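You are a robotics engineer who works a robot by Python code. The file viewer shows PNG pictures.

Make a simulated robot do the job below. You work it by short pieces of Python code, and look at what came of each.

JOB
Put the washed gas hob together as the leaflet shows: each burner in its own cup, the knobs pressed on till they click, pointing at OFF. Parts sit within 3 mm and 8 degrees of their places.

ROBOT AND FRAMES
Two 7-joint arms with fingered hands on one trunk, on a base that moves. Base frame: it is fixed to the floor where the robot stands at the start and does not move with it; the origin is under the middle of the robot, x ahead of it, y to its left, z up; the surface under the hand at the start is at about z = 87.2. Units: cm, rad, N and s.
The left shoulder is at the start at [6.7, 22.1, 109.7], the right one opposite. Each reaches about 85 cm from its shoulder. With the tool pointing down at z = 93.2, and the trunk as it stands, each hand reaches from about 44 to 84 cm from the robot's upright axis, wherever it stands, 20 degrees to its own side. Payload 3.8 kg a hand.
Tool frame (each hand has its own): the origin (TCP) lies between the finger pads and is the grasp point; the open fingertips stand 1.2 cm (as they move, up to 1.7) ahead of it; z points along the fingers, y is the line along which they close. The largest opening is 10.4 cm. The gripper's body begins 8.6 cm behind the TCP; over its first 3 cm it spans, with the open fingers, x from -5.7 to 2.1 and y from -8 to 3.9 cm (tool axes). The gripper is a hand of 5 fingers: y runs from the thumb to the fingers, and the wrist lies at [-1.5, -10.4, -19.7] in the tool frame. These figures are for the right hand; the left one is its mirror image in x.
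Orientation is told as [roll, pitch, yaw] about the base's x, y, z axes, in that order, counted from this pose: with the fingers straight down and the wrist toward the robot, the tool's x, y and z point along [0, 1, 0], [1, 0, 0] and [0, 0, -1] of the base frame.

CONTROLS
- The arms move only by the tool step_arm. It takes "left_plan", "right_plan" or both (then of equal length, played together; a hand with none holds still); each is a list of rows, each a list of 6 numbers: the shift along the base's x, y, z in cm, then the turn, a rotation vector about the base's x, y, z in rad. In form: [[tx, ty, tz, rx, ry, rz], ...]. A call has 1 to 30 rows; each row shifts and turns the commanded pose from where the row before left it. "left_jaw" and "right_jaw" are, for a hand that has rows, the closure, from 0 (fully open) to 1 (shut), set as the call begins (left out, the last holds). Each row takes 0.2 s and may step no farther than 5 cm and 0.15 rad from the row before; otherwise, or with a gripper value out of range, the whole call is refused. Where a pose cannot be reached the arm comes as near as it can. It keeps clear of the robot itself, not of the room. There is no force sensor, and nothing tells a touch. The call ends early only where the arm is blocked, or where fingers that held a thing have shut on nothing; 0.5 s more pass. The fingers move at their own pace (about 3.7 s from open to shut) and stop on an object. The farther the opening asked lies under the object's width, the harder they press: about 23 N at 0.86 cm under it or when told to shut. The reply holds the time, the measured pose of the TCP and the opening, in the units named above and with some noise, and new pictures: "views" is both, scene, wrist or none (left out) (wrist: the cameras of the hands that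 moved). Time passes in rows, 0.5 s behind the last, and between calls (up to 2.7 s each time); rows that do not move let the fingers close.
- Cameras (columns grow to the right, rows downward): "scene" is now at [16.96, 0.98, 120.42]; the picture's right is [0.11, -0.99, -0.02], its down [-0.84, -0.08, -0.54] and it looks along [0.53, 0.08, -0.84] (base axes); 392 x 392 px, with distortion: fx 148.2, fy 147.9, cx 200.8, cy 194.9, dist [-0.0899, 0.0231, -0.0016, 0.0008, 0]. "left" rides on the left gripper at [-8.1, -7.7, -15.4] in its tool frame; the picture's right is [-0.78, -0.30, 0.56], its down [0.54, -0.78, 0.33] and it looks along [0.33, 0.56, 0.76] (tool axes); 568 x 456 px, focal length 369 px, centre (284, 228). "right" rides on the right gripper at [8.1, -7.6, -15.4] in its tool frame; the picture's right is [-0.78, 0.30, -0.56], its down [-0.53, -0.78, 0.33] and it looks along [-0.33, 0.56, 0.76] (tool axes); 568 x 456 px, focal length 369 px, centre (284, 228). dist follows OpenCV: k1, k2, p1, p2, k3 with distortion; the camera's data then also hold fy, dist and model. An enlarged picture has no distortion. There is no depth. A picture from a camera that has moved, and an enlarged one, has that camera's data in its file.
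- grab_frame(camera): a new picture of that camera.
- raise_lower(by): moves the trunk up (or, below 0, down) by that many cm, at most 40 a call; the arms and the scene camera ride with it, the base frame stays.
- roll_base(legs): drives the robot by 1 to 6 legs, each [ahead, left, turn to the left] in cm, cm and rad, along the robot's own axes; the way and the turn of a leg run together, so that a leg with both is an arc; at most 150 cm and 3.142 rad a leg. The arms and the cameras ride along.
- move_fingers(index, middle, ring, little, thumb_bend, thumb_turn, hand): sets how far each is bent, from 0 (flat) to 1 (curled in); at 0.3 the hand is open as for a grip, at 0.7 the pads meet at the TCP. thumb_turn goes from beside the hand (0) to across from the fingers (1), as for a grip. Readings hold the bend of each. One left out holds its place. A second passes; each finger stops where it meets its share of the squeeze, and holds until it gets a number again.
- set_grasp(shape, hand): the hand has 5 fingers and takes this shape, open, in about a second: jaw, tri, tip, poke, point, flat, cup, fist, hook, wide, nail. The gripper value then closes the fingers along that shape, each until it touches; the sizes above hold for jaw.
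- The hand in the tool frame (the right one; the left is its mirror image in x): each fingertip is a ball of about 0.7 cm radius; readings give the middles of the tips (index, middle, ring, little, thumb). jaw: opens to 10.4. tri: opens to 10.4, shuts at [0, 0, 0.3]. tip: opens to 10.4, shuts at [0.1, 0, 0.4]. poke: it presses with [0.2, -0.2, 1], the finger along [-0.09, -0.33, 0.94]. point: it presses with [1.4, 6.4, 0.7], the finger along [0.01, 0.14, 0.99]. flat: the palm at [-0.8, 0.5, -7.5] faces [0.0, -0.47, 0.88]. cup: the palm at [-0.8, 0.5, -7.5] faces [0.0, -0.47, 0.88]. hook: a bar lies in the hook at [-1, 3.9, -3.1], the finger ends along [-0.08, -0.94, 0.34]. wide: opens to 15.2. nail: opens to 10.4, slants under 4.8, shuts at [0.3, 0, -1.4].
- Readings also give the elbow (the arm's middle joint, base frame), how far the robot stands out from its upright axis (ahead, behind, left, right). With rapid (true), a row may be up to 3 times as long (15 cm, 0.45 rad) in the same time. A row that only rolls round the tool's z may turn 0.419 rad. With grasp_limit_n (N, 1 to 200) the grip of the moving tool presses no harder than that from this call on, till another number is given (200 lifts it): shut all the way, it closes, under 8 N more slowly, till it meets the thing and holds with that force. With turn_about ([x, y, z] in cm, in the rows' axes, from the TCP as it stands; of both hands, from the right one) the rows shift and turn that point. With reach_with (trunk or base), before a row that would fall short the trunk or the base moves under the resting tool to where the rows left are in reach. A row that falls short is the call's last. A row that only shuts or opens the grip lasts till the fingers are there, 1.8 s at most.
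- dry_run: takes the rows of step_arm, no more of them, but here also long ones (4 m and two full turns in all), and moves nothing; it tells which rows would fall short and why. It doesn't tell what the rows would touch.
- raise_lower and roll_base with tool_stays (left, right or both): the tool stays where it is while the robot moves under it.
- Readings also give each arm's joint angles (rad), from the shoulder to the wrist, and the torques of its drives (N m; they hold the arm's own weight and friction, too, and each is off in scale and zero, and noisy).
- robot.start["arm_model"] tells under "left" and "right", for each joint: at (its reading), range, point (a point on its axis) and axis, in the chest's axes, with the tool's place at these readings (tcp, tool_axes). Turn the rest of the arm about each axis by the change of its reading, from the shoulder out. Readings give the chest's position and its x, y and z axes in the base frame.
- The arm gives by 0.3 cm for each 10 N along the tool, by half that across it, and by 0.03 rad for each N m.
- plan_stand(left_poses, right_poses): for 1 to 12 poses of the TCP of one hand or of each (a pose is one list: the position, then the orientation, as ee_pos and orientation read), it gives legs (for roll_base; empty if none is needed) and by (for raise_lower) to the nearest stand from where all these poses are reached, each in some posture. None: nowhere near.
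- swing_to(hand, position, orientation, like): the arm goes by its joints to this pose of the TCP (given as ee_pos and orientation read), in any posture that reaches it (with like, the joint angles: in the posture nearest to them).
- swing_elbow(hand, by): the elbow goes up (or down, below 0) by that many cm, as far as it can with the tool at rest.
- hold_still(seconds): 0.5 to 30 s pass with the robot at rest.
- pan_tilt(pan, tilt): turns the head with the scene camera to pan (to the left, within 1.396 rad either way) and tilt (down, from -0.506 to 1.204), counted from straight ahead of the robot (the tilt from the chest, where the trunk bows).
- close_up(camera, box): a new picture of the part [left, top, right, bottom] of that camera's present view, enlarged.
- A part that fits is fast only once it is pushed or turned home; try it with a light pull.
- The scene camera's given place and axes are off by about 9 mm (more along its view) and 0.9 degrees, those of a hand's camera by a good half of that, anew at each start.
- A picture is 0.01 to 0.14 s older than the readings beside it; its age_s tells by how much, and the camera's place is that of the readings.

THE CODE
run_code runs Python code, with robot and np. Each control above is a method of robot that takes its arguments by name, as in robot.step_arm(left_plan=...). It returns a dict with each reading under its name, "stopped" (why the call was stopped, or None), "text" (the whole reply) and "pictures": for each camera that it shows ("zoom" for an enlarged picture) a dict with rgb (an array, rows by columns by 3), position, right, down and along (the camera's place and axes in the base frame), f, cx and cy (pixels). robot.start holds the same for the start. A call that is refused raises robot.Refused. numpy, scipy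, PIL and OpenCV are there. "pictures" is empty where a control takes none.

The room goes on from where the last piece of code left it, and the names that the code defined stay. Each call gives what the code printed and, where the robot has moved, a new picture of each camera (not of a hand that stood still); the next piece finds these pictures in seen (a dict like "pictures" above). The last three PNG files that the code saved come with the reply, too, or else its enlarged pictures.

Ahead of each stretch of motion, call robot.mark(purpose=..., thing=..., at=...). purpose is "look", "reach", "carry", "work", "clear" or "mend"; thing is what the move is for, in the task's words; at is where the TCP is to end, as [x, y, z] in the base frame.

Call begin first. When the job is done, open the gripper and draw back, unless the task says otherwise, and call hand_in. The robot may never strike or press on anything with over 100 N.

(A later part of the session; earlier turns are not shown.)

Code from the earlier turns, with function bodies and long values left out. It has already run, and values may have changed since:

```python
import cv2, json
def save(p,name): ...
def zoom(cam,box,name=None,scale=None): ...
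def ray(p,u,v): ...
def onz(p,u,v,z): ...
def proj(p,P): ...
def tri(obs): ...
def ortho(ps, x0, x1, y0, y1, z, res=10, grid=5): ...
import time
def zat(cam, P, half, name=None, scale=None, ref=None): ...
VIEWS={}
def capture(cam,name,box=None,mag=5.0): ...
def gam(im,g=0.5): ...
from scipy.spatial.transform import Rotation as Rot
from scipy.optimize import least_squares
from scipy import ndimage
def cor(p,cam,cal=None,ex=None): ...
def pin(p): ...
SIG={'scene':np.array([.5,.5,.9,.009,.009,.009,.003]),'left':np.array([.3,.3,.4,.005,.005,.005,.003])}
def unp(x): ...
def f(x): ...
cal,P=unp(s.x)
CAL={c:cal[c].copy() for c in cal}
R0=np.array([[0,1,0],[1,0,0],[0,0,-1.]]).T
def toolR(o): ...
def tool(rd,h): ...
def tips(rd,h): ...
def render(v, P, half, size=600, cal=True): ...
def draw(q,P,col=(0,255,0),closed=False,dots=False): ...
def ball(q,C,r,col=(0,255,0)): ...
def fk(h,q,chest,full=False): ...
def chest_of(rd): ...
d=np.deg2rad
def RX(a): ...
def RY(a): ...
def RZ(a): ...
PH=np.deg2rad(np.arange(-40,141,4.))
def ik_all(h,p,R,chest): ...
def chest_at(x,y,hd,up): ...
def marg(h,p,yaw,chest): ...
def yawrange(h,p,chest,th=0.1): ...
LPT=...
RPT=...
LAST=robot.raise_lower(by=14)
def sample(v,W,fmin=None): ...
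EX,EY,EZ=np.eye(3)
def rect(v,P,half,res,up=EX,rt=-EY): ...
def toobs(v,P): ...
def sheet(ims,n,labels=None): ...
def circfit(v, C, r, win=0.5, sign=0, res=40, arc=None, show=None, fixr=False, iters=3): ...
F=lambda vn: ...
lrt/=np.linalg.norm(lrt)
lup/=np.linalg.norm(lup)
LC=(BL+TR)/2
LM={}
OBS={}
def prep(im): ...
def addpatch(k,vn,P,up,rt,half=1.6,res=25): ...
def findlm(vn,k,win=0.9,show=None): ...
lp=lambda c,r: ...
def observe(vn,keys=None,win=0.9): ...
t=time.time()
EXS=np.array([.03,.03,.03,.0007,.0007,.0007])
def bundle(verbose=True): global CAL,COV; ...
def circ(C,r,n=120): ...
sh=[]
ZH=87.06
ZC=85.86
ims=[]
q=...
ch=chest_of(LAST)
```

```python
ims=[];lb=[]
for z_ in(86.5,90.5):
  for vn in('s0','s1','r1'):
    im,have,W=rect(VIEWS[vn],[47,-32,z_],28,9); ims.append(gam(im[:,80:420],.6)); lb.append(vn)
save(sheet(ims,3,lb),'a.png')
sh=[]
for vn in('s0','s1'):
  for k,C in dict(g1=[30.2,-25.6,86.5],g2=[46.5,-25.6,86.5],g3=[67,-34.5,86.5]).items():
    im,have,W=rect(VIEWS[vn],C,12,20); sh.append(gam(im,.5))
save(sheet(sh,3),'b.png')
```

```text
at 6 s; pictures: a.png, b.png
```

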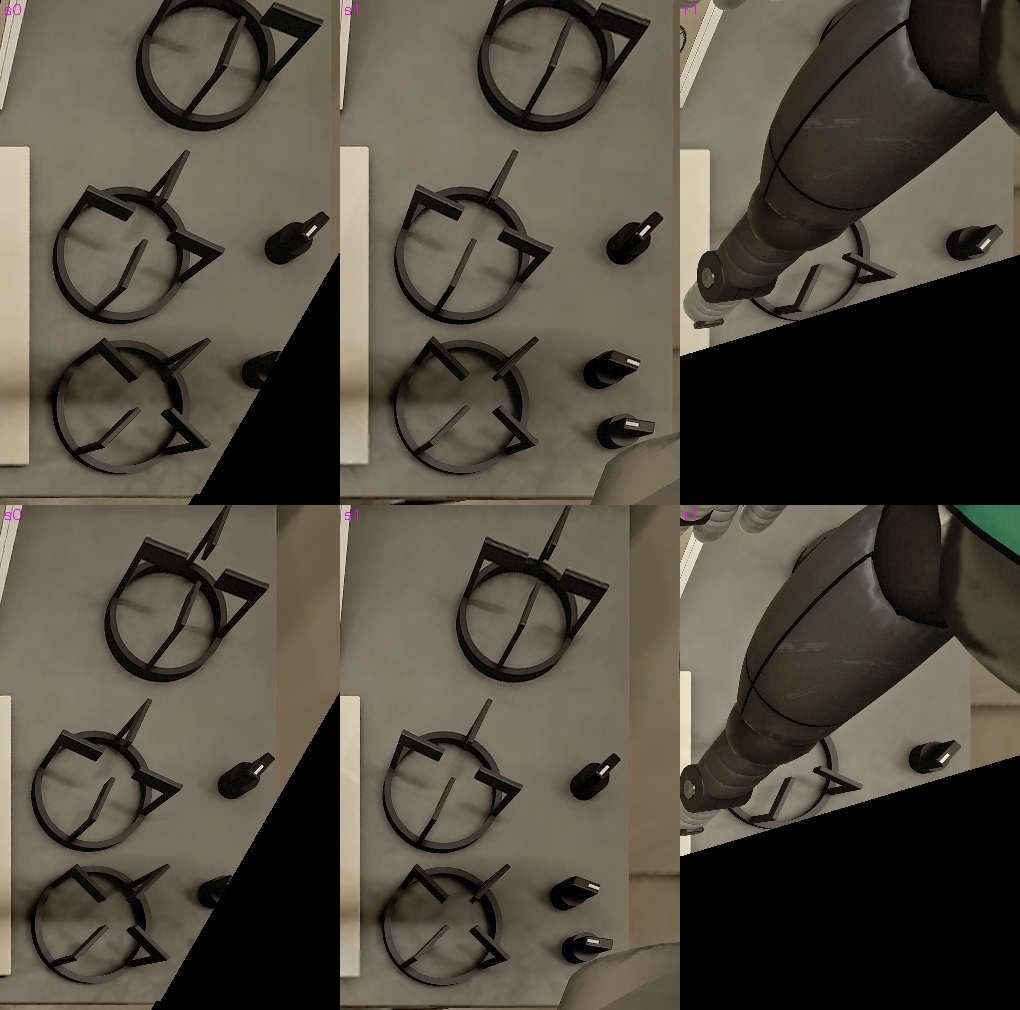

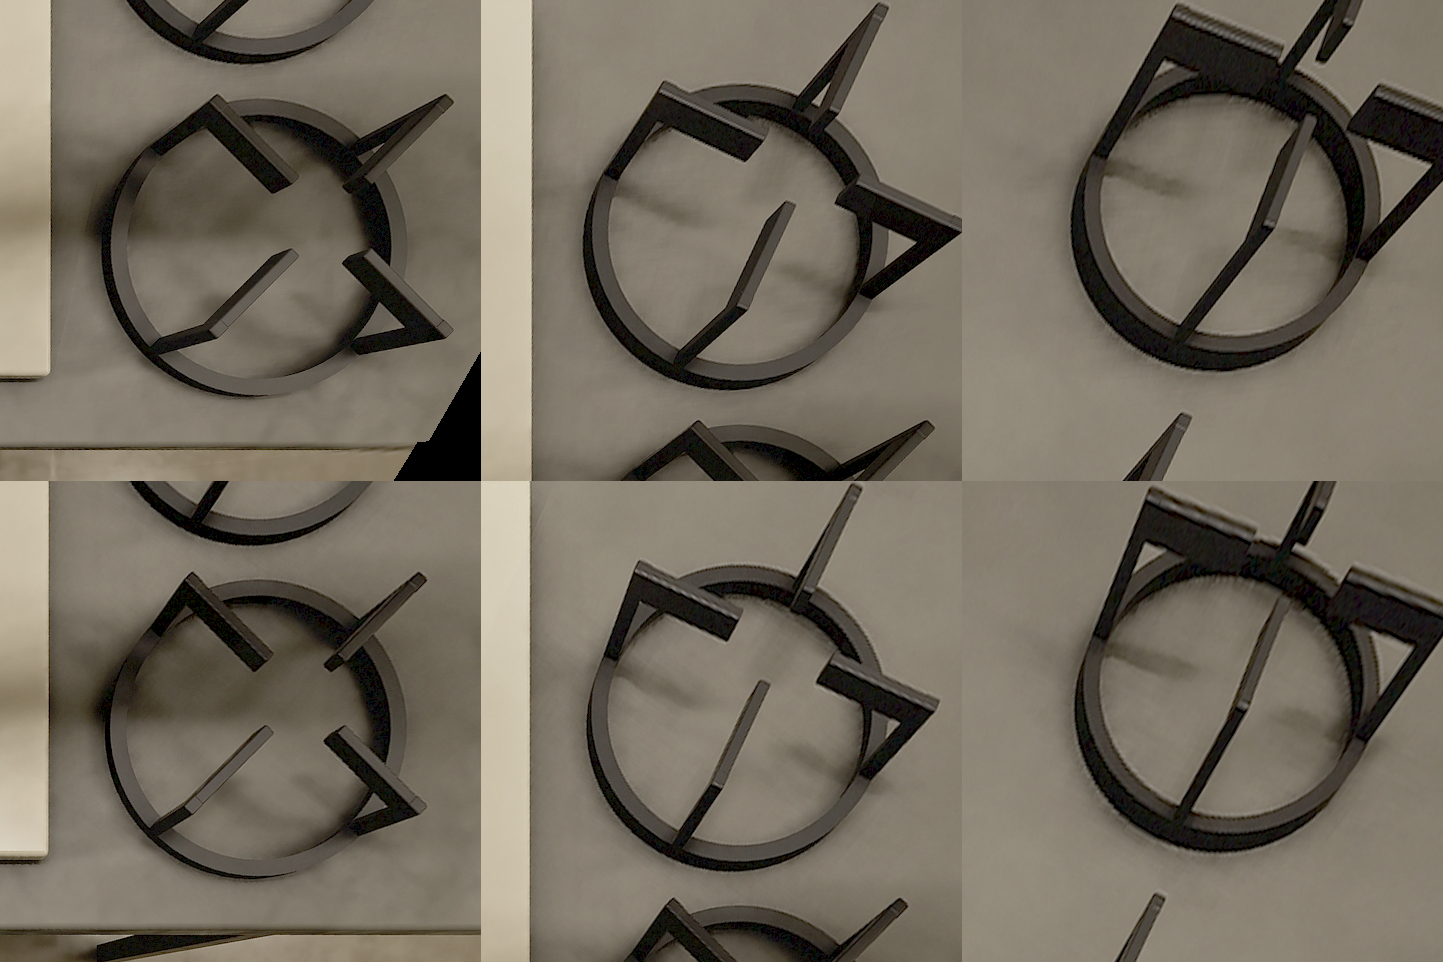

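```python
CH14=chest_of(LAST)
def chest_at(x,y,hd,up=0):
    cp,cR=CH14; Z=RZ(hd); return Z@(cp+[0,0,up])+[x,y,0],Z@cR
LPT=dict(b1=[28.9,48.4,86.5],b2=[43.9,48.4,86.5],b3=[65.3,49.4,86.5],m1=[27.5,65.4,88],m2=[37.5,65.9,88],m3=[55,62.7,88],c1=[40.9,28.5,88],c2=[47.8,11.5,88],c3=[40.9,-5.5,88],C1=[40.9,28.5,94],C2=[47.8,11.5,94],C3=[40.9,-5.5,94])
RPT=dict(g1=[29.7,-26.4,91],g2=[46.7,-26.3,91],g3=[67.8,-35.3,91],k1=[27.1,-41.7,88],k2=[33.8,-40.5,88],k3=[47.8,-43.2,88],c1=[40.9,28.5,92],c2=[47.8,11.5,92],c3=[40.9,-5.5,92],p1=[27.8,19,90],p2=[27.8,11.5,90],p3=[27.8,4,90])
for st in [(0,7,0),(0,11,0),(3,8,0)]:
    print(st); print('    -180     -90      0        90')
    for k,p in LPT.items(): print(k,'|'+yawrange('left',p,chest_at(*st))+'|')
    for k,p in RPT.items(): print(k,'|'+yawrange('right',p,chest_at(*st))+'|')
save(zoom('scene',[130,270,300,392]),'a.png')
```

```text
(0, 7, 0)
    -180     -90      0        90
b1 |###################++++++++##++.  .+|
b2 |.++############################++.  |
b3 |                .########+          |
m1 |.  .+#############################+.|
m2 |++       .+########################+|
m3 |               .#############.      |
c1 |###########################+..  .+##|
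c2 |+##########################++..  .++|
c3 |  +###################++..          |
C1 |################++++++#####+.  .++##|
C2 |############################+.  .+++|
C3 |.++###################+++..         |
g1 |###+.  .++...     ..+++#############|
g2 |+.  .++############################+|
g3 |            +######+                |
k1 |. .+++#####++++####################+|
k2 |.  .++############################++|
k3 |  +#######################+         |
c1 |                .+++##########++    |
c2 |       ..+++######################  |
c3 |####++.  .+########+################|
p1 |##++++....  ..+++###################|
p2 |########+.   ++####++++++###########|
p3 |########++. ..++++.......++#########|
(0, 11, 0)
    -180     -90      0        90
b1 |#################+++....++++++. ..+#|
b2 |++############################++.. .|
b3 |               .#########+          |
m1 |  ++#############################+. |
m2 |.  .++############################++|
m3 |              +###############      |
c1 |##########################++.  .+###|
c2 |  +#########################++..    |
c3 |   .+###############++..            |
C1 |################++++++####++.  .+###|
C2 |+###########################++.  ..+|
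C3 |   +################++..            |
g1 |##+.  .++++... ....++###############|
g2 |.  .++############################++|
g3 |             ++##+                  |
k1 |  .++#############################+.|
k2 |  .++############################++.|
k3 |   .####################+           |
c1 |              .++###############+.  |
c2 |      .++##########################+|
c3 |####+.  .++######+++################|
p1 |#####++++.  .++#####################|
p2 |########++.  .+##++++.+++++#########|
p3 |########++. .+++...    ..+++########|
(3, 8, 0)
    -180     -90      0        90
b1 |#################+++......+++++. .++|
b2 |++############################++.. .|
b3 |               ############.        |
m1 |  .++##########################+#++.|
m2 |..  .+############################++|
m3 |              +################     |
c1 |################++++++####++.  .+###|
c2 |##########################++.   .+##|
c3 |.++##################+++..          |
C1 |##############+++....+++##+.   .+###|
C2 |##########################++.  .++##|
C3 |++###################+++..         .|
g1 |###+.. .+..        ..+++############|
g2 |++. ..++############################|
g3 |          +##########               |
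k1 |. ..++++#+++++++##################++|
k2 |. ..++#############################+|
k3 |.+#########################+        |
c1 |               ..++#############+.  |
c2 |#+++.  .+++#########################|
c3 |#####+.  .++###++++++++#############|
p1 |###++++....  .++++##################|
p2 |#########+.  .++##++++.++++#########|
p3 |#########++. .+++..     ...++#######|
at 6 s; pictures: a.png
```

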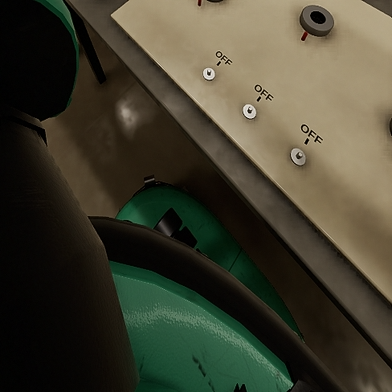

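```python
def brief(r,h):
    print('t',r['time'],'stopped',r['stopped'],'| base',r['robot x, y, heading'],'chest',r['chest position'])
    for hh in ([h] if isinstance(h,str) else h):
        print(hh,r[hh+'_ee_pos'],np.round(np.rad2deg(r[hh+'_orientation']),2),'gap',r[hh+'_finger_gap'],r[hh+'_shape'],r[hh+'_bend'])
        print('  tips',r[hh+'_fingertips']); print('  q',r[hh+'_joint angles'],'tq',r[hh+'_joint torques'],'elbow',r[hh+'_elbow'])
    extra=[l for l in r['text'].split('\n') if l.split(':')[0] not in robot.start]
    if extra: print(extra)
robot.mark(purpose='reach',thing='drip bowls (stand from which all parts are reached)',at=[34.8,57.9,132.3])
LAST=robot.roll_base(legs=[[2,8,0]]); brief(LAST,['left','right'])
LAST=robot.set_grasp(shape='wide',hand='left'); brief(LAST,'left')
capture('scene','s4',[60,40,392,370]); capture('left','l2',[150,0,568,456],mag=4); capture('right','r2',[0,0,420,456],mag=4)
for vn in('s4','l2','r2'):
    print(vn,observe(vn))
    print(np.array([findlm(vn,k)-LM[k]['P'] for k in LM if (vn,k) in OBS and k[0]!='L']))
T=tips(LAST,'left'); q=render(VIEWS['s4'],T[[0,4]].mean(0)+[0,0,3],12,900); q['rgb']=gam(q['rgb'],.6)
for t in T: ball(q,t,.7)
save(q,'a.png')
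```

```text
t 7.7 stopped None | base [1.61, 7.96, 0.003] chest [0.44, 7.85, 124.94]
left [34.86, 57.87, 132.62] [ 0.06 -0.11  0.  ] gap 10.37 jaw [0.3, 0.3, 0.3, 0.3, 0.3, 0.97]
  tips [[-0.58, 5.79, 0.32], [1.1, 5.87, 0.4], [2.82, 6.0, 0.0], [4.32, 5.63, -1.92], [-0.02, -5.88, 0.23]]
  q [0.325, 1.47, 0.733, 1.726, 1.529, -1.939, 0.093] tq [6.29, 12.52, 5.06, 0.21, -0.15, 0.88, 0.0] elbow [7.0, 59.51, 124.53]
right [45.05, 9.66, 120.82] [-0.11  0.11  0.17] gap 10.37 jaw [0.3, 0.3, 0.3, 0.3, 0.3, 0.97]
  tips [[0.59, 5.79, 0.28], [-1.07, 5.95, 0.44], [-2.8, 5.86, 0.09], [-4.29, 5.7, -1.93], [-0.03, -5.91, 0.15]]
  q [1.545, 0.291, -1.023, 1.906, 0.958, -2.011, 1.276] tq [14.06, 0.17, 9.87, 1.58, -0.61, 0.21, 0.01] elbow [33.11, -19.79, 124.24]
t 8.6 stopped None | base [1.61, 7.94, 0.003] chest [0.51, 8.05, 125.07]
left [34.78, 57.88, 132.53] [ 0.06 -0.11  0.  ] gap 15.11 wide [0.15, 0.17, 0.14, 0.01, 0.0, 1.0]
  tips [[-0.59, 8.17, -1.4], [1.09, 8.13, -1.2], [2.79, 8.16, -1.6], [4.49, 7.56, -3.57], [-0.05, -8.35, -1.43]]
  q [0.325, 1.471, 0.733, 1.726, 1.529, -1.939, 0.093] tq [6.37, 12.33, 4.99, 0.12, -0.1, 0.9, -0.02] elbow [7.0, 59.51, 124.53]
s4 ['L0', 'L1', 'L2', 'L3', 'L4', 'L5', 'L6', 'L7', 'L8', 'L9', 'L10', 'L11', 'L12', 'L13', 'L14', 'L15', 'L16', 'L17', 'off1', 'off2', 'off3', 'c1', 'c2', 'c3', 'b1', 'b2', 'm1', 'm2', 'm3']
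[[0.0092 0.0384 0.    ]
 [0.0081 0.0323 0.    ]
 [0.0059 0.0275 0.    ]
 [0.0168 0.041  0.    ]
 [0.0181 0.0333 0.    ]
 [0.0153 0.015  0.    ]
 [0.0121 0.062  0.    ]
 [0.031  0.076  0.    ]
 [0.0176 0.0739 0.    ]
 [0.0178 0.064  0.    ]
 [0.0292 0.0709 0.    ]]
l2 ['L6', 'L8', 'b1', 'b2', 'b3', 'm1', 'm2', 'm3']
[[-0.0712  0.0947  0.    ]
 [-0.0728  0.0786  0.    ]
 [-0.0713  0.0595  0.    ]
 [-0.0642  0.1012  0.    ]
 [-0.0699  0.0819  0.    ]
 [-0.0661  0.0745  0.    ]]
r2 ['L1', 'L2', 'L3', 'L4', 'L5', 'L6', 'L7', 'L8', 'L9', 'L10', 'L11', 'L12', 'L13', 'L14', 'L15', 'L16', 'L18', 'L19', 'Lr0', 'c2']
[[0.032 0.009 0.   ]]
at 9 s; pictures: scene, right, left, a.png
```

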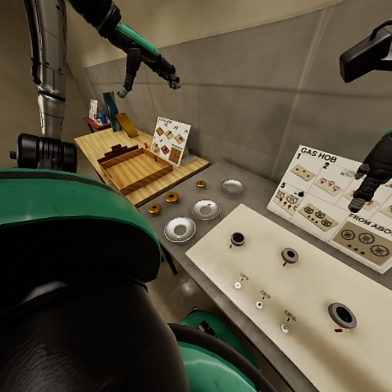

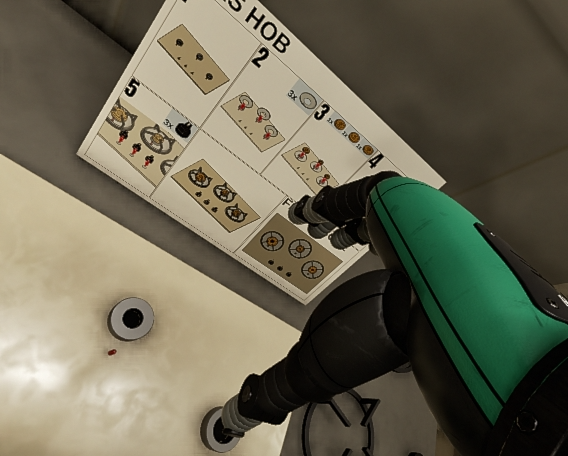

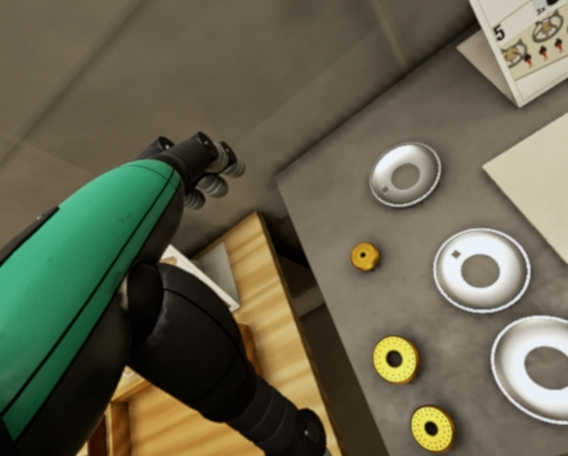

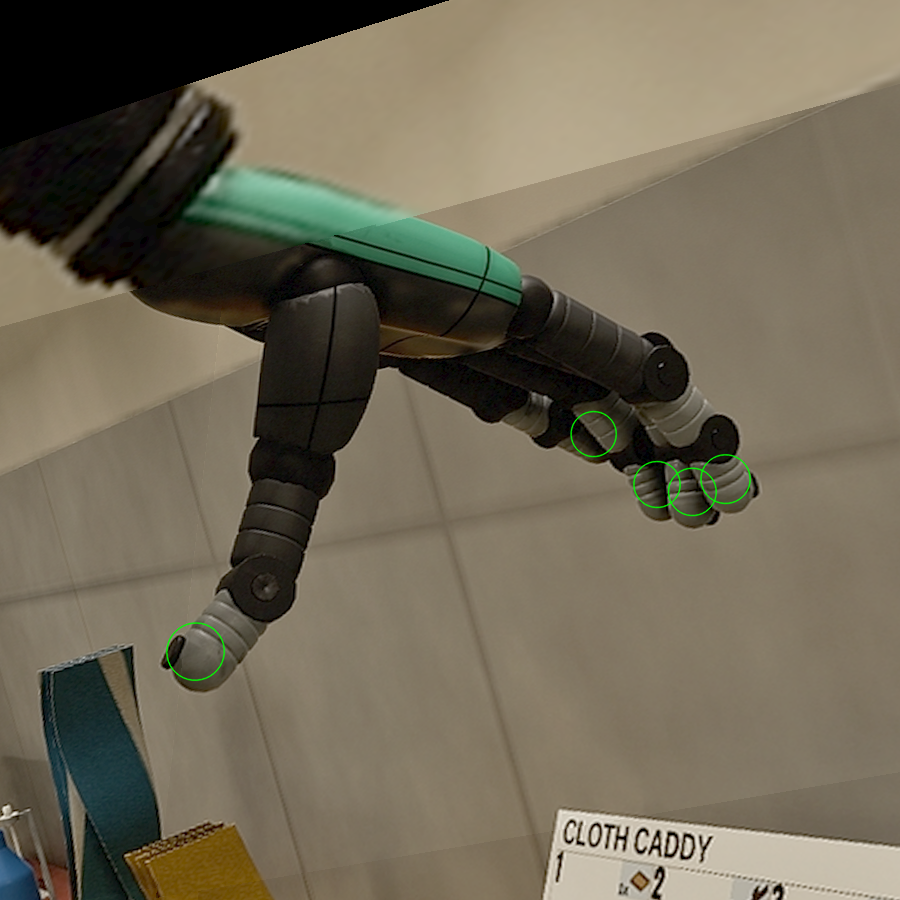

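```python
from scipy.spatial.transform import Slerp
def path(h,wps,v=4.0,w=0.13,n=None,start=None,rnd=3.0,ease=True):
    # wps: list of (pos, yaw_deg[, tilt rotvec]) ; yaw is unwrapped by the caller
    p0,Rc=start if start is not None else tool(LAST,h)
    y0=Rot.from_matrix(Rc@R0.T).as_euler('xyz')[2]; t0=Rot.from_matrix(Rc@R0.T@RZ(-y0)).as_rotvec()
    X=[np.r_[p0,y0,t0]]+[np.r_[a[0],np.deg2rad(a[1]),(a[2] if len(a)>2 else np.zeros(3))] for a in wps]; X=np.array(X,float)
    if abs(X[1,3]-X[0,3])>1.5*np.pi: X[0,3]+=2*np.pi*np.sign(X[1,3]-X[0,3])
    cost=lambda D:np.maximum(np.linalg.norm(D[:,:3],axis=1)/v,np.linalg.norm(D[:,3:],axis=1)/w)+1e-9
    s=np.r_[0,np.cumsum(cost(np.diff(X,axis=0)))]; ss=np.linspace(0,s[-1],600)
    Y=np.stack([np.interp(ss,s,X[:,k]) for k in range(7)],1)
    if len(wps)>1 and rnd>0:
        m=int(min(250,max(1,rnd/v/(s[-1]/600)))); Z=np.r_[2*Y[0]-Y[m:0:-1],Y,2*Y[-1]-Y[-2:-m-2:-1]]
        Y=ndimage.uniform_filter1d(Z,2*m+1,axis=0)[m:-m]
    s=np.r_[0,np.cumsum(cost(np.diff(Y,axis=0)))]
    if n is None: n=int(min(30,max(1,np.ceil(s[-1]+(1.6 if ease and s[-1]>1 else 0)))))
    wt=np.ones(n)
    if ease and n>=3: wt[0]=wt[-1]=0.45
    if ease and n>=6: wt[1]=wt[-2]=0.8
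    u=np.r_[0,np.cumsum(wt)]/wt.sum()*s[-1]
    Y=np.stack([np.interp(u,s,Y[:,k]) for k in range(7)],1)
    Rs=[Rot.from_rotvec(y[4:])*Rot.from_rotvec([0,0,y[3]]) for y in Y]
    return [[float(t) for t in np.r_[Y[i+1,:3]-Y[i,:3],(Rs[i+1]*Rs[i].inv()).as_rotvec()]] for i in range(n)]
def step(h,rows,jaw=None,check=True,quiet=False,**kw):
    global LAST
    if check:
        r=robot.dry_run(**{h+'_plan':rows})
        if 'every row is in reach' not in r['text']: print('DRY:',r['text']); raise RuntimeError('not in reach')
    a={h+'_plan':rows}
    if jaw is not None: a[h+'_jaw']=float(jaw)
    LAST=robot.step_arm(**a,**kw)
    if not quiet or LAST['stopped']: brief(LAST,h)
    return LAST
def go(h,wps,jaw=None,v=4.0,w=0.13,n=None,start=None,rnd=3.0,**kw): return step(h,path(h,wps,v,w,n,start,rnd),jaw,**kw)
TR_=lambda yaw:RZ(np.deg2rad(yaw))@R0
bundle(False)
pl=np.r_[LM['b1']['P'][:2],93]-TR_(40)@[0.5,-0.1,0]
rl=path('left',[(pl,40)],n=16); rr=path('right',[([42,-36,110],45)],n=16)
print(np.abs(rl).max(0),np.abs(rr).max(0))
r=robot.dry_run(left_plan=rl,right_plan=rr); print(r['text'])
if 'every row is in reach' in r['text']:
    robot.mark(purpose='reach',thing='near drip bowl',at=[float(t) for t in np.r_[pl[:2],86.8]])
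    LAST=robot.step_arm(left_plan=rl,right_plan=rr,left_jaw=0.07); brief(LAST,['left','right'])
```

```text
cost 23.523095606303126 498
scene [ 0.2148 -0.6821  1.358  -0.0032 -0.0033  0.0047 -0.0005] [0.0376 0.1165 0.1177 0.0007 0.0015 0.0014 0.0009]
left [ 0.3147  0.1903  0.0182  0.0003  0.0089  0.005  -0.0002] [0.1504 0.145  0.1741 0.0022 0.0019 0.0016 0.0024]
right [ 0.0475 -0.3188 -1.0671  0.0002  0.0026 -0.006  -0.0003] [0.1123 0.114  0.1448 0.0017 0.0013 0.0015 0.0021]
off1 [31.2598 19.006  87.0182] [0.0743 0.0735 0.1666] 
off2 [31.28   11.4755 87.018 ] [0.0702 0.0682 0.1669] 
off3 [31.3002  3.945  87.0173] [0.0677 0.066  0.1666] 
c1 [40.8967 28.5417 88.7812] [0.093  0.0949 0.1641] 2.024
c2 [47.8998 11.5423 88.7826] [0.0911 0.0949 0.1632] 1.23
c3 [40.901  -5.4496 88.7797] [0.0811 0.0844 0.1633] 1.633
b1 [28.8979 48.517  85.9867] [0.109  0.0958 0.1698] 2.69
b2 [43.8907 48.5186 85.976 ] [0.1234 0.1096 0.1724] 2.701
b3 [65.3438 49.5518 85.975 ] [0.1599 0.1407 0.1855] 2.69
m1 [27.4578 65.5627 88.3944] [0.136  0.1169 0.1767] 0.971
m2 [37.5387 66.0027 88.3947] [0.1443 0.1251 0.1774] 1.363
m3 [55.0798 62.8662 88.3898] [0.1591 0.1387 0.1771] 0.561
[0.3782 0.6677 2.7262 0.0002 0.0001 0.0481] [0.2166 3.1662 0.7483 0.0002 0.0001 0.054 ]
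left hand would fall short: row 11, 12, 13, 14, 15, 16 (row 11: joint 4 at its end (1 is at the shoulder); short by 2.4 cm and 0.035 rad; the last pose is in reach with the trunk moved by 5.0 cm; with reach_with the robot looks for a place from which the rows are in reach)
left fingertips at the last pose, as now bent (base frame): [[36.0, 53.1, 94.3], [34.8, 54.3, 94.1], [33.7, 55.6, 94.4], [32.2, 56.6, 96.5], [23.0, 42.9, 94.4]]
right fingertips at the last pose, as now bent (base frame): [[45.6, -31.6, 109.7], [46.8, -32.7, 109.6], [48.0, -33.9, 110.0], [48.9, -35.1, 111.9], [37.7, -40.2, 109.8]]
at 9 s; pictures: scene
```

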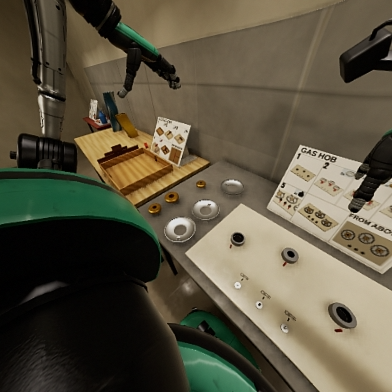

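```python
def trace(h,rows,start=None,chest=None):
    p,R=start if start is not None else tool(LAST,h); p=np.array(p,float); out=[]
    for r in rows:
        p=p+r[:3]; R=Rot.from_rotvec(r[3:]).as_matrix()@R; s=ik_all(h,p,R,chest or chest_of(LAST))
        out.append('--' if s is None else '%.2f@%d'%(s[1].max(),np.rad2deg(PH[s[1].argmax()])))
    print(' '.join(out))
Y1=-58
pl=np.r_[LM['b1']['P'][:2],92]-TR_(Y1)@[0.5,-0.1,0]
rl=path('left',[(pl+[3,4,18],Y1+12),(pl,Y1)],n=17,rnd=8); rr=path('right',[([42,-36,110],45)],n=17)
print(np.abs(rl).max(0)); trace('left',rl)
nxt=path('left',[(pl-[0,0,5.5],Y1),(pl+[0,0,3],Y1),([40.9,-5.5,95],Y1-40),([40.9,-5.5,88],Y1-40)],start=(pl,TR_(Y1)),n=13,rnd=0)
print(robot.dry_run(left_plan=rl+nxt)['text'])
r=robot.dry_run(left_plan=rl,right_plan=rr); print(r['text'])
if 'every row is in reach' in r['text']:
    robot.mark(purpose='reach',thing='near drip bowl',at=[float(t) for t in np.r_[pl[:2],86.8]])
    LAST=robot.step_arm(left_plan=rl,right_plan=rr,left_jaw=0.07); brief(LAST,['left','right']); print(pl)
```

```text
[0.4456 0.6631 2.6737 0.0001 0.0003 0.0902]
0.19@28 0.21@28 0.27@32 0.28@32 0.34@36 0.34@36 0.39@40 0.38@40 0.39@44 0.43@44 0.42@44 0.41@44 0.40@40 0.40@40 0.41@40 0.42@40 0.43@40
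every row is in reach
left fingertips at the last pose, as now bent (base frame): [[39.1, -13.5, 89.4], [40.8, -13.6, 89.2], [42.5, -13.8, 89.5], [44.3, -13.6, 91.6], [41.9, 2.8, 89.5]]
every row is in reach
left fingertips at the last pose, as now bent (base frame): [[32.3, 41.0, 93.4], [33.7, 42.0, 93.2], [35.2, 42.9, 93.5], [36.4, 44.2, 95.6], [24.0, 55.3, 93.5]]
right fingertips at the last pose, as now bent (base frame): [[45.6, -31.5, 109.7], [46.9, -32.6, 109.6], [48.1, -33.8, 110.0], [49.0, -35.0, 111.9], [37.8, -40.2, 109.8]]
t 12.4 stopped None | base [1.61, 7.94, 0.003] chest [0.5, 8.02, 125.09]
left [28.63, 48.31, 91.96] [ -0.34   0.29 -58.21] gap 14.04 wide [0.18, 0.19, 0.17, 0.07, 0.0, 1.0]
  tips [[-0.53, 7.77, -1.0], [1.1, 7.78, -0.83], [2.77, 7.84, -1.15], [4.36, 7.29, -3.09], [0.0, -7.84, -1.01]]
  q [-0.585, 0.656, 0.766, 2.079, 1.501, -1.555, -1.138] tq [2.65, 7.05, 5.72, 4.09, 0.58, 0.42, 0.05] elbow [-7.11, 49.17, 105.77]
right [42.05, -36.05, 110.08] [ 0.23 -0.06 44.86] gap 10.37 jaw [0.3, 0.3, 0.3, 0.3, 0.3, 0.97]
  tips [[0.59, 5.79, 0.28], [-1.07, 5.95, 0.44], [-2.8, 5.86, 0.09], [-4.29, 5.7, -1.93], [-0.03, -5.91, 0.15]]
  q [1.124, 1.747, -0.995, 1.773, 2.124, -1.168, -0.81] tq [6.61, 4.57, 11.94, 0.54, 0.34, 0.43, 0.07] elbow [2.88, -43.52, 127.61]
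["left joints allow a turn about the tool's z of: [2.618, -1.222]", "right joints allow a turn about the tool's z of: [2.094, -1.222]"]
[28.5269 48.1672 92.    ]
at 12 s; pictures: scene, right, left
```

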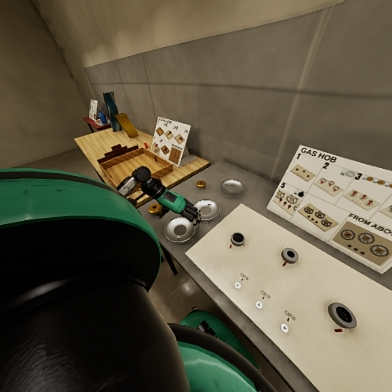

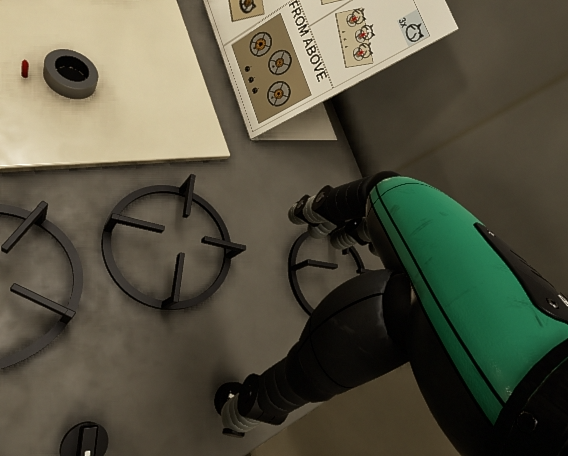

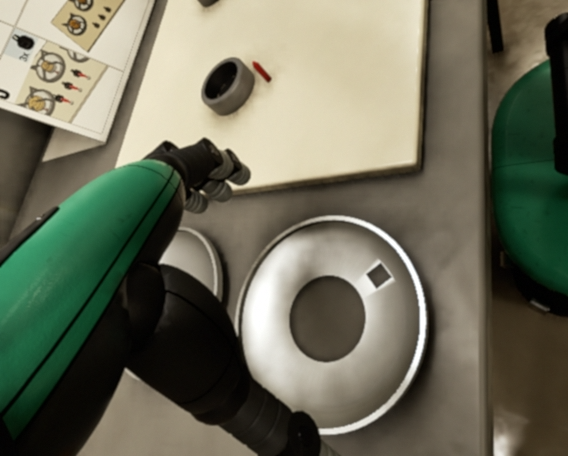

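```python
capture('left','l3',[0,0,460,456],mag=3); capture('right','r3',[0,0,460,456],mag=3)
for vn in('l3','r3'):
    print(vn,observe(vn))
    print(np.array([findlm(vn,k)-LM[k]['P'] for k in LM if (vn,k) in OBS and k[0]!='L']))
bundle()
for vn,v in VIEWS.items():
    if v['cam']!='scene':
        p,R=tool(v['read'],v['cam']); c=v['full']; print(vn,R.T@(c['position']-p),R.T@c['right'],R.T@c['along'])
v=capture('scene','s5',[110,160,225,255],mag=6)
T=tips(LAST,'left'); q=render(v,T[[0,4]].mean(0)+[0,0,0],12,1000); q['rgb']=gam(q['rgb'],.6)
for t in T: ball(q,t,.7)
save(q,'a.png')
```

```text
l3 ['L7', 'L8', 'L9', 'L10', 'L12', 'c1', 'b1']
[[-0.0585 -0.0677  0.    ]
 [-0.1122  0.0161  0.    ]]
r3 ['L13', 'L14', 'L15', 'L16', 'L17', 'Lr1', 'Lr2', 'c3']
[[ 0.0131 -0.0051  0.    ]]
cost 27.969920891261395 540
scene [ 0.2118 -0.6708  1.3674 -0.0033 -0.0031  0.0047 -0.0003] [0.0278 0.0998 0.1099 0.0006 0.0007 0.0006 0.0008]
left [ 0.207   0.2185  0.1272  0.0003  0.0107  0.0047 -0.0007] [0.0922 0.0925 0.1368 0.0014 0.0009 0.0008 0.0018]
right [ 0.0558 -0.3752 -1.0524 -0.0011  0.0021 -0.0063  0.0001] [0.0975 0.0796 0.1309 0.0011 0.001  0.0007 0.002 ]
l0 6 rms 0.21 max 0.4 m2 [-0.015  -0.0094 -0.0096 -0.0005  0.0004  0.0001]
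l1 11 rms 0.23 max 0.5 m2 [-0.0118  0.0137  0.0279  0.0007 -0.     -0.0006]
l2 8 rms 0.26 max 0.5 L8 [ 0.0237 -0.0162 -0.0141 -0.0004 -0.0005  0.0001]
l3 7 rms 0.11 max 0.2 L10 [ 0.0104  0.0052 -0.0067  0.0002  0.0001  0.0003]
r0 13 rms 0.23 max 0.5 Lr1 [-0.0307  0.0454  0.0106 -0.0001  0.0004  0.001 ]
r1 21 rms 0.17 max 0.5 c2 [ 0.0265 -0.0379  0.0029 -0.0006 -0.0008 -0.0003]
r2 20 rms 0.14 max 0.4 L16 [-0.0069 -0.0053  0.0241  0.0002 -0.0002 -0.0005]
r3 8 rms 0.30 max 0.7 c3 [ 0.0067  0.009  -0.0315 -0.0001  0.0008 -0.0002]
s0 24 rms 0.14 max 0.3 L1 [ 0.0173  0.005  -0.0091 -0.0001 -0.0001 -0.0001]
s1 12 rms 0.10 max 0.2 L16 [-0.0067 -0.0031  0.009  -0.0002 -0.0003  0.    ]
s2 26 rms 0.10 max 0.2 b2 [ 0.0054 -0.0006 -0.0089 -0.0002  0.0001 -0.    ]
s3 31 rms 0.11 max 0.3 m1 [-0.0141 -0.      0.0132 -0.      0.0001  0.0001]
s4 29 rms 0.12 max 0.5 b2 [-0.0048 -0.0057 -0.0077 -0.0001  0.0001  0.0001]
off1 [31.2647 19.0038 86.9773] [0.0396 0.0366 0.1533] 
off2 [31.2845 11.4703 86.9775] [0.0394 0.033  0.1535] 
off3 [31.3043  3.9361 86.9774] [0.0382 0.0313 0.1532] 
c1 [40.9038 28.5391 88.7425] [0.0403 0.0396 0.1479] 2.021
c2 [47.9169 11.5386 88.7382] [0.0399 0.0374 0.148 ] 1.23
c3 [40.9084 -5.4653 88.7406] [0.0388 0.036  0.149 ] 1.633
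b1 [28.912  48.5513 85.9146] [0.0436 0.0439 0.1496] 2.692
b2 [43.9126 48.5408 85.9108] [0.0494 0.0457 0.1524] 2.701
b3 [65.3605 49.5592 85.9166] [0.0724 0.0555 0.1646] 2.69
m1 [27.4771 65.6045 88.3255] [0.0544 0.0528 0.1548] 0.971
m2 [37.5616 66.0359 88.3275] [0.0559 0.0534 0.1555] 1.363
m3 [55.1031 62.886  88.3246] [0.0611 0.0567 0.1554] 0.561
r0 [  7.97  -7.7  -15.42] [-0.7767  0.296  -0.5561] [-0.3336  0.5555  0.7617]
l0 [ -8.25    -7.6345 -15.4976] [-0.775  -0.297   0.5579] [0.3351 0.5553 0.7612]
r1 [  8.2019  -7.692  -15.5534] [-0.7771  0.2961 -0.5553] [-0.3338  0.554   0.7627]
l1 [ -8.0637  -7.5192 -15.4393] [-0.7761 -0.2964  0.5566] [0.3341 0.5552 0.7616]
l2 [ -7.9446  -7.6392 -15.4033] [-0.7762 -0.297   0.5563] [0.3339 0.5547 0.7621]
r2 [  8.0628  -7.8264 -15.3405] [-0.7762  0.2967 -0.5563] [-0.3339  0.5551  0.7618]
l3 [ -8.2827  -7.6119 -15.4827] [-0.7753 -0.2953  0.5581] [0.3356 0.556  0.7603]
r3 [  8.1681  -7.8457 -15.5453] [-0.7751  0.2985 -0.557 ] [-0.3335  0.5554  0.7617]
at 12 s; pictures: a.png
```

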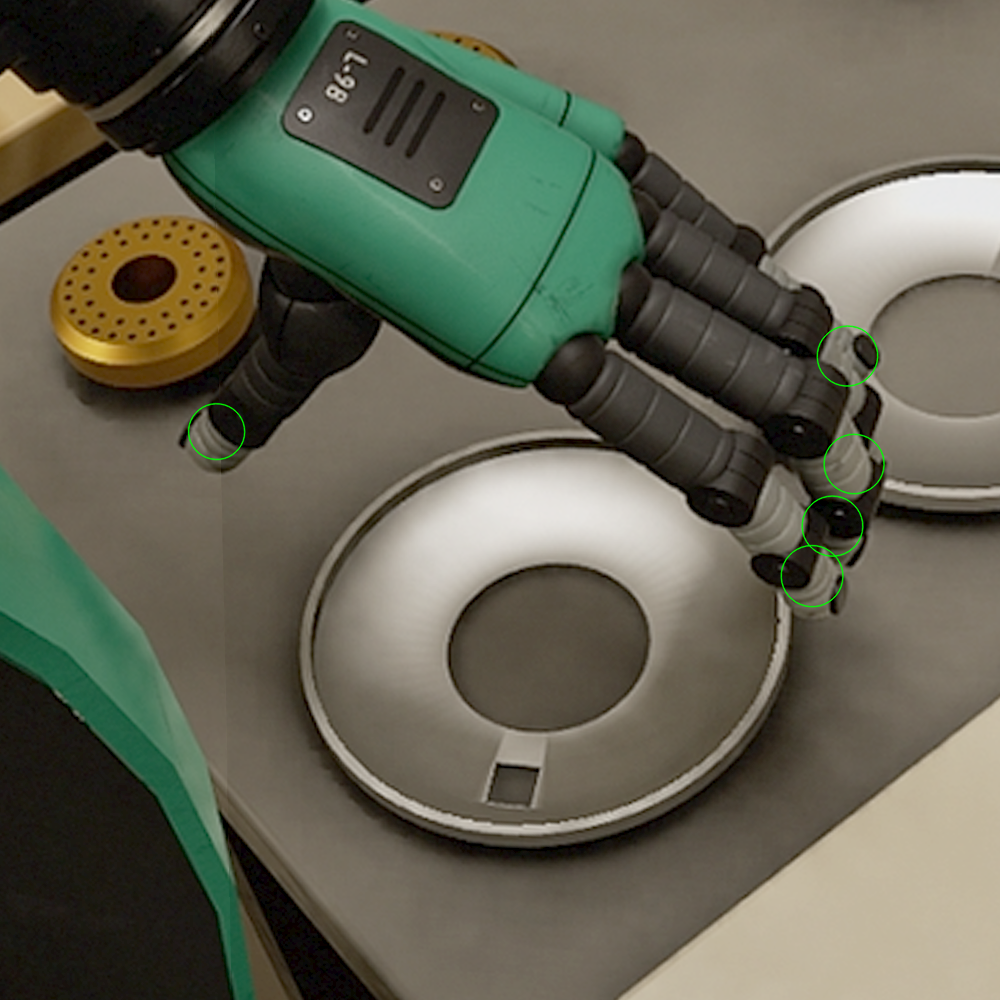

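```python
import inspect
def bundle(verbose=False,show=None):
    global CAL
    ks=[k for k in LM if sum(1 for o in OBS if o[1]==k)>=2]; vs=sorted({o[0] for o in OBS}); cams=('scene','left','right')
    by={vn:([ks.index(k) for (a,k) in OBS if a==vn and k in ks],np.array([OBS[(a,k)] for (a,k) in OBS if a==vn and k in ks])) for vn in vs}
    vs=[vn for vn in vs if len(by[vn][0])]
    def un(x): return {c:x[7*i:7*i+7] for i,c in enumerate(cams)},x[21:21+6*len(vs)].reshape(-1,6),x[21+6*len(vs):].reshape(-1,3)
    def f(x,raw=False):
        cal,ex,Pp=un(x); r=[]
        for i,vn in enumerate(vs):
            v=VIEWS[vn]; e=(proj(cor(pin(v['full']),v['cam'],cal,ex[i]),Pp[by[vn][0]])-by[vn][1])/0.0004
            r.append(e if raw else (e/(1+(e/3)**2)**.25).ravel())
        if raw: return r
        for c in cams: r.append(cal[c]/SIG[c])
        r.append((ex/EXS).ravel()); r.append([(Pp[ks.index('off2'),2]-87.2)/0.03])
        for grp in(('c1','c2','c3'),('off1','off2','off3'),('m1','m2','m3'),('w1','w2','w3')):
            g=[ks.index(k) for k in grp if k in ks]
            if len(g)>1: r.append((Pp[g,2]-Pp[g,2].mean())/0.02)
        return np.concatenate(r)
    x0=np.concatenate([CAL[c] for c in cams]+[VIEWS[vn].get('ex',np.zeros(6)) for vn in vs]+[LM[k]['P'] for k in ks])
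    s=least_squares(f,x0,x_scale='jac',max_nfev=8); cal,ex,Pp=un(s.x); sd=np.sqrt(np.diag(np.linalg.inv(s.jac.T@s.jac))); sc,_,sp=un(sd)
    CAL={c:cal[c].copy() for c in cams}
    for i,vn in enumerate(vs): VIEWS[vn]['ex']=ex[i].copy()
    for i,k in enumerate(ks): LM[k]['P']=Pp[i].copy(); LM[k]['sd']=sp[i]
    print('cost',s.cost,len(s.fun))
    for c in cams: print(c,cal[c],sc[c])
    if verbose:
        for vn,e,x in zip(vs,f(s.x,True),ex): print(vn,len(e),'rms %.2f max %.1f %s'%(np.sqrt((e**2).mean()),np.abs(e).max(),ks[by[vn][0][np.abs(e).max(1).argmax()]]),x)
    for k in ks:
        if k[0]!='L' and not LM[k].get('gone'): print(k,LM[k]['P'])
bundle()
ZH=87.2;ZC=86.0
CT={}
for h in('left','right'):
    sg=-1 if h=='left' else 1
    r_=np.array([-0.776,0.2966*sg,-0.5566*sg]); a_=np.array([-0.3341*sg,0.5552,0.7617]); a_/=np.linalg.norm(a_); r_-=a_*(r_@a_); r_/=np.linalg.norm(r_)
    CT[h]=(np.array([8.11*sg,-7.65,-15.44]),np.stack([r_,np.cross(a_,r_),a_],1))
def toolc(h,c=None):
    # tool pose from the hand camera's reported place (less noisy than ee_pos)
    c=c or robot.grab_frame(camera=h)['pictures'][h]
    Rc=np.stack([c['right'],c['down'],c['along']],1); U,_,Vt=np.linalg.svd(Rc); R=U@Vt@CT[h][1].T
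    return c['position']-R@CT[h][0],R
def rpy(R): return np.rad2deg(Rot.from_matrix(R@R0.T).as_euler('xyz'))
def go(h,wps,jaw=None,v=4.0,w=0.13,n=None,start=None,rnd=3.0,pre=[],post=[],**kw):
    r=step(h,pre+path(h,wps,v,w,n,start or toolc(h),rnd)+post,jaw,**kw)
    p,R=toolc(h); print('  toolc',p,rpy(R),'err',p-wps[-1][0]); return r
def mark(purpose,thing,at): robot.mark(purpose=purpose,thing=thing,at=[round(float(t),2) for t in at])
Z6=[0.,0,0,0,0,0]
p,R=toolc('left'); print(p,rpy(R),fk('left',LAST['left_joint angles'],chest_of(LAST))[0])
pg=np.r_[LM['b1']['P'][:2],86.7]-TR_(Y1)@[0.45,0,0]
mark('reach','near drip bowl',pg)
go('left',[(pg,Y1)],v=1.6)
step('left',[Z6]*2,jaw=1.0,grasp_limit_n=12)
print(toolc('left'))
```

```text
cost 31.613650048035318 541
scene [ 0.2227 -0.7972  1.221  -0.0031 -0.0032  0.0045 -0.0001] [0.0257 0.0458 0.0416 0.0006 0.0006 0.0006 0.0007]
left [ 0.0971  0.1359 -0.0154  0.0002  0.0107  0.0046 -0.0007] [0.0498 0.0675 0.0862 0.0013 0.0008 0.0007 0.0017]
right [ 0.1799 -0.4468 -1.1896 -0.001   0.0019 -0.0064  0.    ] [0.0485 0.0556 0.0849 0.0009 0.0009 0.0007 0.0018]
off1 [31.2767 18.9881 87.1873]
off2 [31.2961 11.4577 87.1914]
off3 [31.318   3.9273 87.188 ]
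c1 [40.9176 28.5287 88.9416]
c2 [47.93   11.5326 88.9389]
c3 [40.9243 -5.4695 88.944 ]
b1 [28.9249 48.539  86.1101]
b2 [43.9249 48.5319 86.1076]
b3 [65.3669 49.5536 86.1182]
m1 [27.487  65.5928 88.5209]
m2 [37.5703 66.0249 88.5247]
m3 [55.1119 62.8789 88.5219]
[28.537  48.1878 92.0266] [ -0.2547   0.2064 -58.1755] [28.55   48.3163 92.1823]
t 13.9 stopped None | base [1.61, 7.94, 0.003] chest [0.49, 8.02, 125.09]
left [28.52, 48.47, 86.53] [  0.23   0.   -58.1 ] gap 14.04 wide [0.18, 0.19, 0.17, 0.07, 0.0, 1.0]
  tips [[-0.53, 7.77, -1.0], [1.1, 7.78, -0.83], [2.77, 7.84, -1.15], [4.36, 7.29, -3.09], [0.0, -7.84, -1.01]]
  q [-0.583, 0.611, 0.667, 1.986, 1.436, -1.461, -1.255] tq [2.32, 7.01, 5.69, 4.55, 0.62, 0.3, 0.02] elbow [-7.43, 48.6, 104.7]
["left joints allow a turn about the tool's z of: [2.618, -1.745]"]
  toolc [28.6722 48.5029 86.6456] [  0.22    -0.1072 -58.1256] err [ 0.129   0.2024 -0.0544]
t 15.7 stopped None | base [1.61, 7.94, 0.003] chest [0.47, 8.01, 125.1]
left [28.6, 48.49, 86.63] [  0.23   0.   -58.1 ] gap 11.98 wide [0.25, 0.25, 0.27, 0.31, 0.01, 0.97]
  tips [[-0.61, 6.75, -0.26], [1.08, 6.8, -0.09], [2.76, 6.47, -0.27], [4.3, 5.55, -1.93], [-0.17, -6.89, -0.41]]
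  q [-0.583, 0.611, 0.668, 1.99, 1.436, -1.463, -1.251] tq [2.17, 6.64, 4.87, 3.65, 0.45, 0.26, -0.06] elbow [-7.22, 48.31, 104.88]
["left joints allow a turn about the tool's z of: [2.618, -1.745]"]
(array([28.5559, 48.4863, 86.682 ]), array([[ 0.848 ,  0.53  ,  0.0048],
       [ 0.53  , -0.848 ,  0.0004],
       [ 0.0043,  0.0022, -1.    ]]))
at 16 s; pictures: scene, left
```

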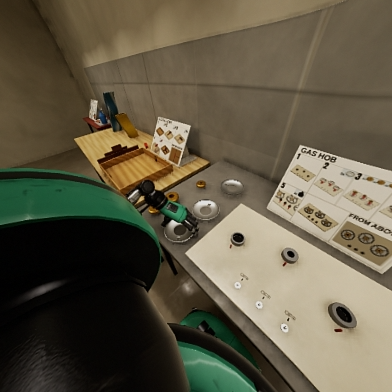

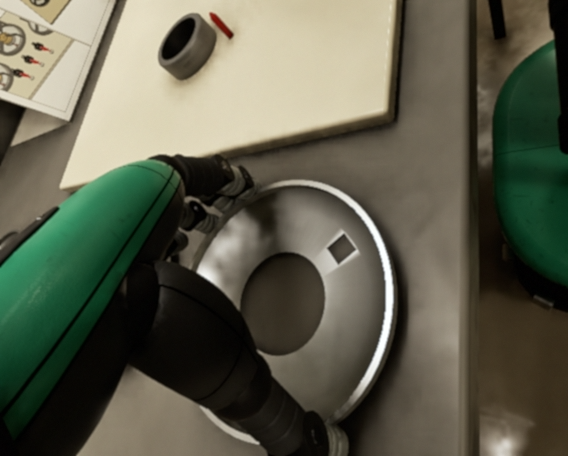

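```python
def snap(cam,name,targets):
    # pictures of a few places: list of (P, half)
    full=robot.grab_frame(camera=cam)['pictures'][cam]; ref=cor(full,cam); ts=[]; h,w=full['rgb'].shape[:2]
    for P,half in targets:
        P=np.array(P,float); dd=P-ref['position']
        if dd@ref['along']/np.linalg.norm(dd)<0.4: continue
        uv=proj(ref,np.r_[circ(P,half,16),[P+[0,0,half*.4],P-[0,0,half*.4]]]); lo=np.maximum(uv.min(0),0); hi=np.minimum(uv.max(0),[w,h])
        if (hi-lo).min()<8: continue
        ts.append(zoom(cam,[*lo,*hi]))
    VIEWS[name]=dict(cam=cam,full=full,tiles=ts,read={k:v for k,v in LAST.items() if k!='pictures'},z={}); return VIEWS[name]
def mcirc(r,z,n=90,sign=0,c=(0,0)):
    t=np.linspace(0,2*np.pi,n,endpoint=False); o=np.c_[np.cos(t),np.sin(t),0*t]
    return np.c_[r*o+[c[0],c[1],z],np.c_[-np.sin(t),np.cos(t),0*t],o,np.full(n,sign)]
def mline(a,b,out,n=8,sign=0):
    a,b=np.array(a,float),np.array(b,float); t=np.linspace(.15,.85,n)[:,None]; T=(b-a)/np.linalg.norm(b-a)
    return np.c_[a+t*(b-a),np.tile(T,(n,1)),np.tile(out,(n,1)),np.full(n,sign)]
def edges(q,g,M,p,R,win):
    X=M[:,:3]@R.T+p; u=proj(q,X); t=proj(q,X+0.01*M[:,3:6]@R.T)-u; t/=np.linalg.norm(t,axis=1)[:,None]+1e-12; nr=np.c_[-t[:,1],t[:,0]]
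    o=proj(q,X+0.01*M[:,6:9]@R.T)-u; nr*=np.where((o*nr).sum(1)<0,-1,1)[:,None]
    sc=q['f']/np.linalg.norm(p-q['position']); s=np.arange(-win*sc,win*sc,0.25)
    U=u[:,None]+s[None,:,None]*nr[:,None]; pr=ndimage.map_coordinates(g,[U[...,1],U[...,0]],order=3,mode='nearest',prefilter=False)
    bad=ndimage.map_coordinates(q['bad'],[U[...,1],U[...,0]],order=0,cval=1).max(1)>0
    gr=np.gradient(pr,axis=1); gr=np.where(M[:,9:10]==0,np.abs(gr),gr*M[:,9:10]); k=(gr*np.exp(-(s/(win*sc))**2/2)).argmax(1); st=gr[np.arange(len(k)),k]
    ok=(k>0)&(k<len(s)-1)&(st>0.012)&~bad
    return u+s[k][:,None]*nr,nr,ok,sc
def fitpose(qs,model,p,R,wins=(.5,.3,.2,.12,.08),sig=(2,2,2,.5,.5,.5),name=None,masks=None,g_=.7):
    gs=[ndimage.gaussian_filter(np.sqrt(q['rgb'].astype(float).mean(2)+2),1.2) for q in qs]; p=np.array(p,float); p0=p.copy(); Rs=R.copy()
    for q in qs:
        if 'bad' not in q: q['bad']=ndimage.binary_opening(q['rgb'].max(2)==0,np.ones((15,15))).astype(float)
    for win in wins:
        D=[]
        for q,g in zip(qs,gs):
            M=model(R.T@(q['position']-p)); e,nr,ok,sc=edges(q,g,M,p,R,win); D.append((q,M[ok,:3],e[ok],nr[ok],sc))
        fs=max(0.012,win/8)
        def res(x,raw=False):
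            Rr=Rot.from_rotvec(x[3:]).as_matrix()@R
            r=[((proj(q,X@Rr.T+p+x[:3])-e)*nr).sum(1)/sc for q,X,e,nr,sc in D]
            if raw: return r
            r=np.concatenate(r)/fs; r=np.sign(r)*np.sqrt(np.log1p(r*r))
            return np.r_[r,np.r_[p+x[:3]-p0,Rot.from_matrix(Rr@Rs.T).as_rotvec()]/sig]
        s=least_squares(res,np.zeros(6),x_scale=[1,1,1,.2,.2,.2]); rr=res(s.x,True); p=p+s.x[:3]; R=Rot.from_rotvec(s.x[3:]).as_matrix()@R
    print('fit p',p,'rpy',np.rad2deg(Rot.from_matrix(R).as_euler('xyz')),'inl',[(int((np.abs(r)<0.03).sum()),len(r)) for r in rr])
    if name:
        ims=[]
        for (q,X,e,nr,sc),r in zip(D,rr):
            o=dict(q); o['rgb']=gam(q['rgb'],g_); M=model(R.T@(q['position']-p))
            draw(o,M[:,:3]@R.T+p,(255,0,0),dots=True); draw(o,X[np.abs(r)<0.03]@R.T+p,(0,255,0),dots=True); ims.append(o['rgb'])
        save(sheet(ims,2),name)
    return p,R
def bowl_model(cam):
    a,b,h=3.75,4.85,.55; z=.15
    return np.r_[mcirc(6.39,1.6,120),mcirc(6.09,1.6,120),mcirc(2.7,.12,90),mline([a,-h,z],[a,h,z],[-1,0,0]),mline([b,-h,z],[b,h,z],[1,0,0]),mline([a,h,z],[b,h,z],[0,1,0],12),mline([a,-h,z],[b,-h,z],[0,-1,0],12)]
def retire(k): LM[k]['gone']=[o[0] for o in OBS if o[1]==k]
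retire('b1')
C=LM['b1']['P']+[0,0,.8]
vl=snap('left','t1',[(C,7.5)]); vs_=snap('scene','t2',[(C,9)])
qs=[render(vl,C,8,720),render(vs_,C,9,720)]
pb,Rb=fitpose(qs,bowl_model,np.r_[C[:2],86],RZ(d(-140.2)),wins=(1.2,.9,.6,.4,.3,.2,.12,.08),name='a.png')
```

```text
fit p [28.9572 48.7383 85.7983] rpy [   0.3086    2.2906 -137.6978] inl [(185, 301), (170, 299)]
at 16 s; pictures: a.png
```

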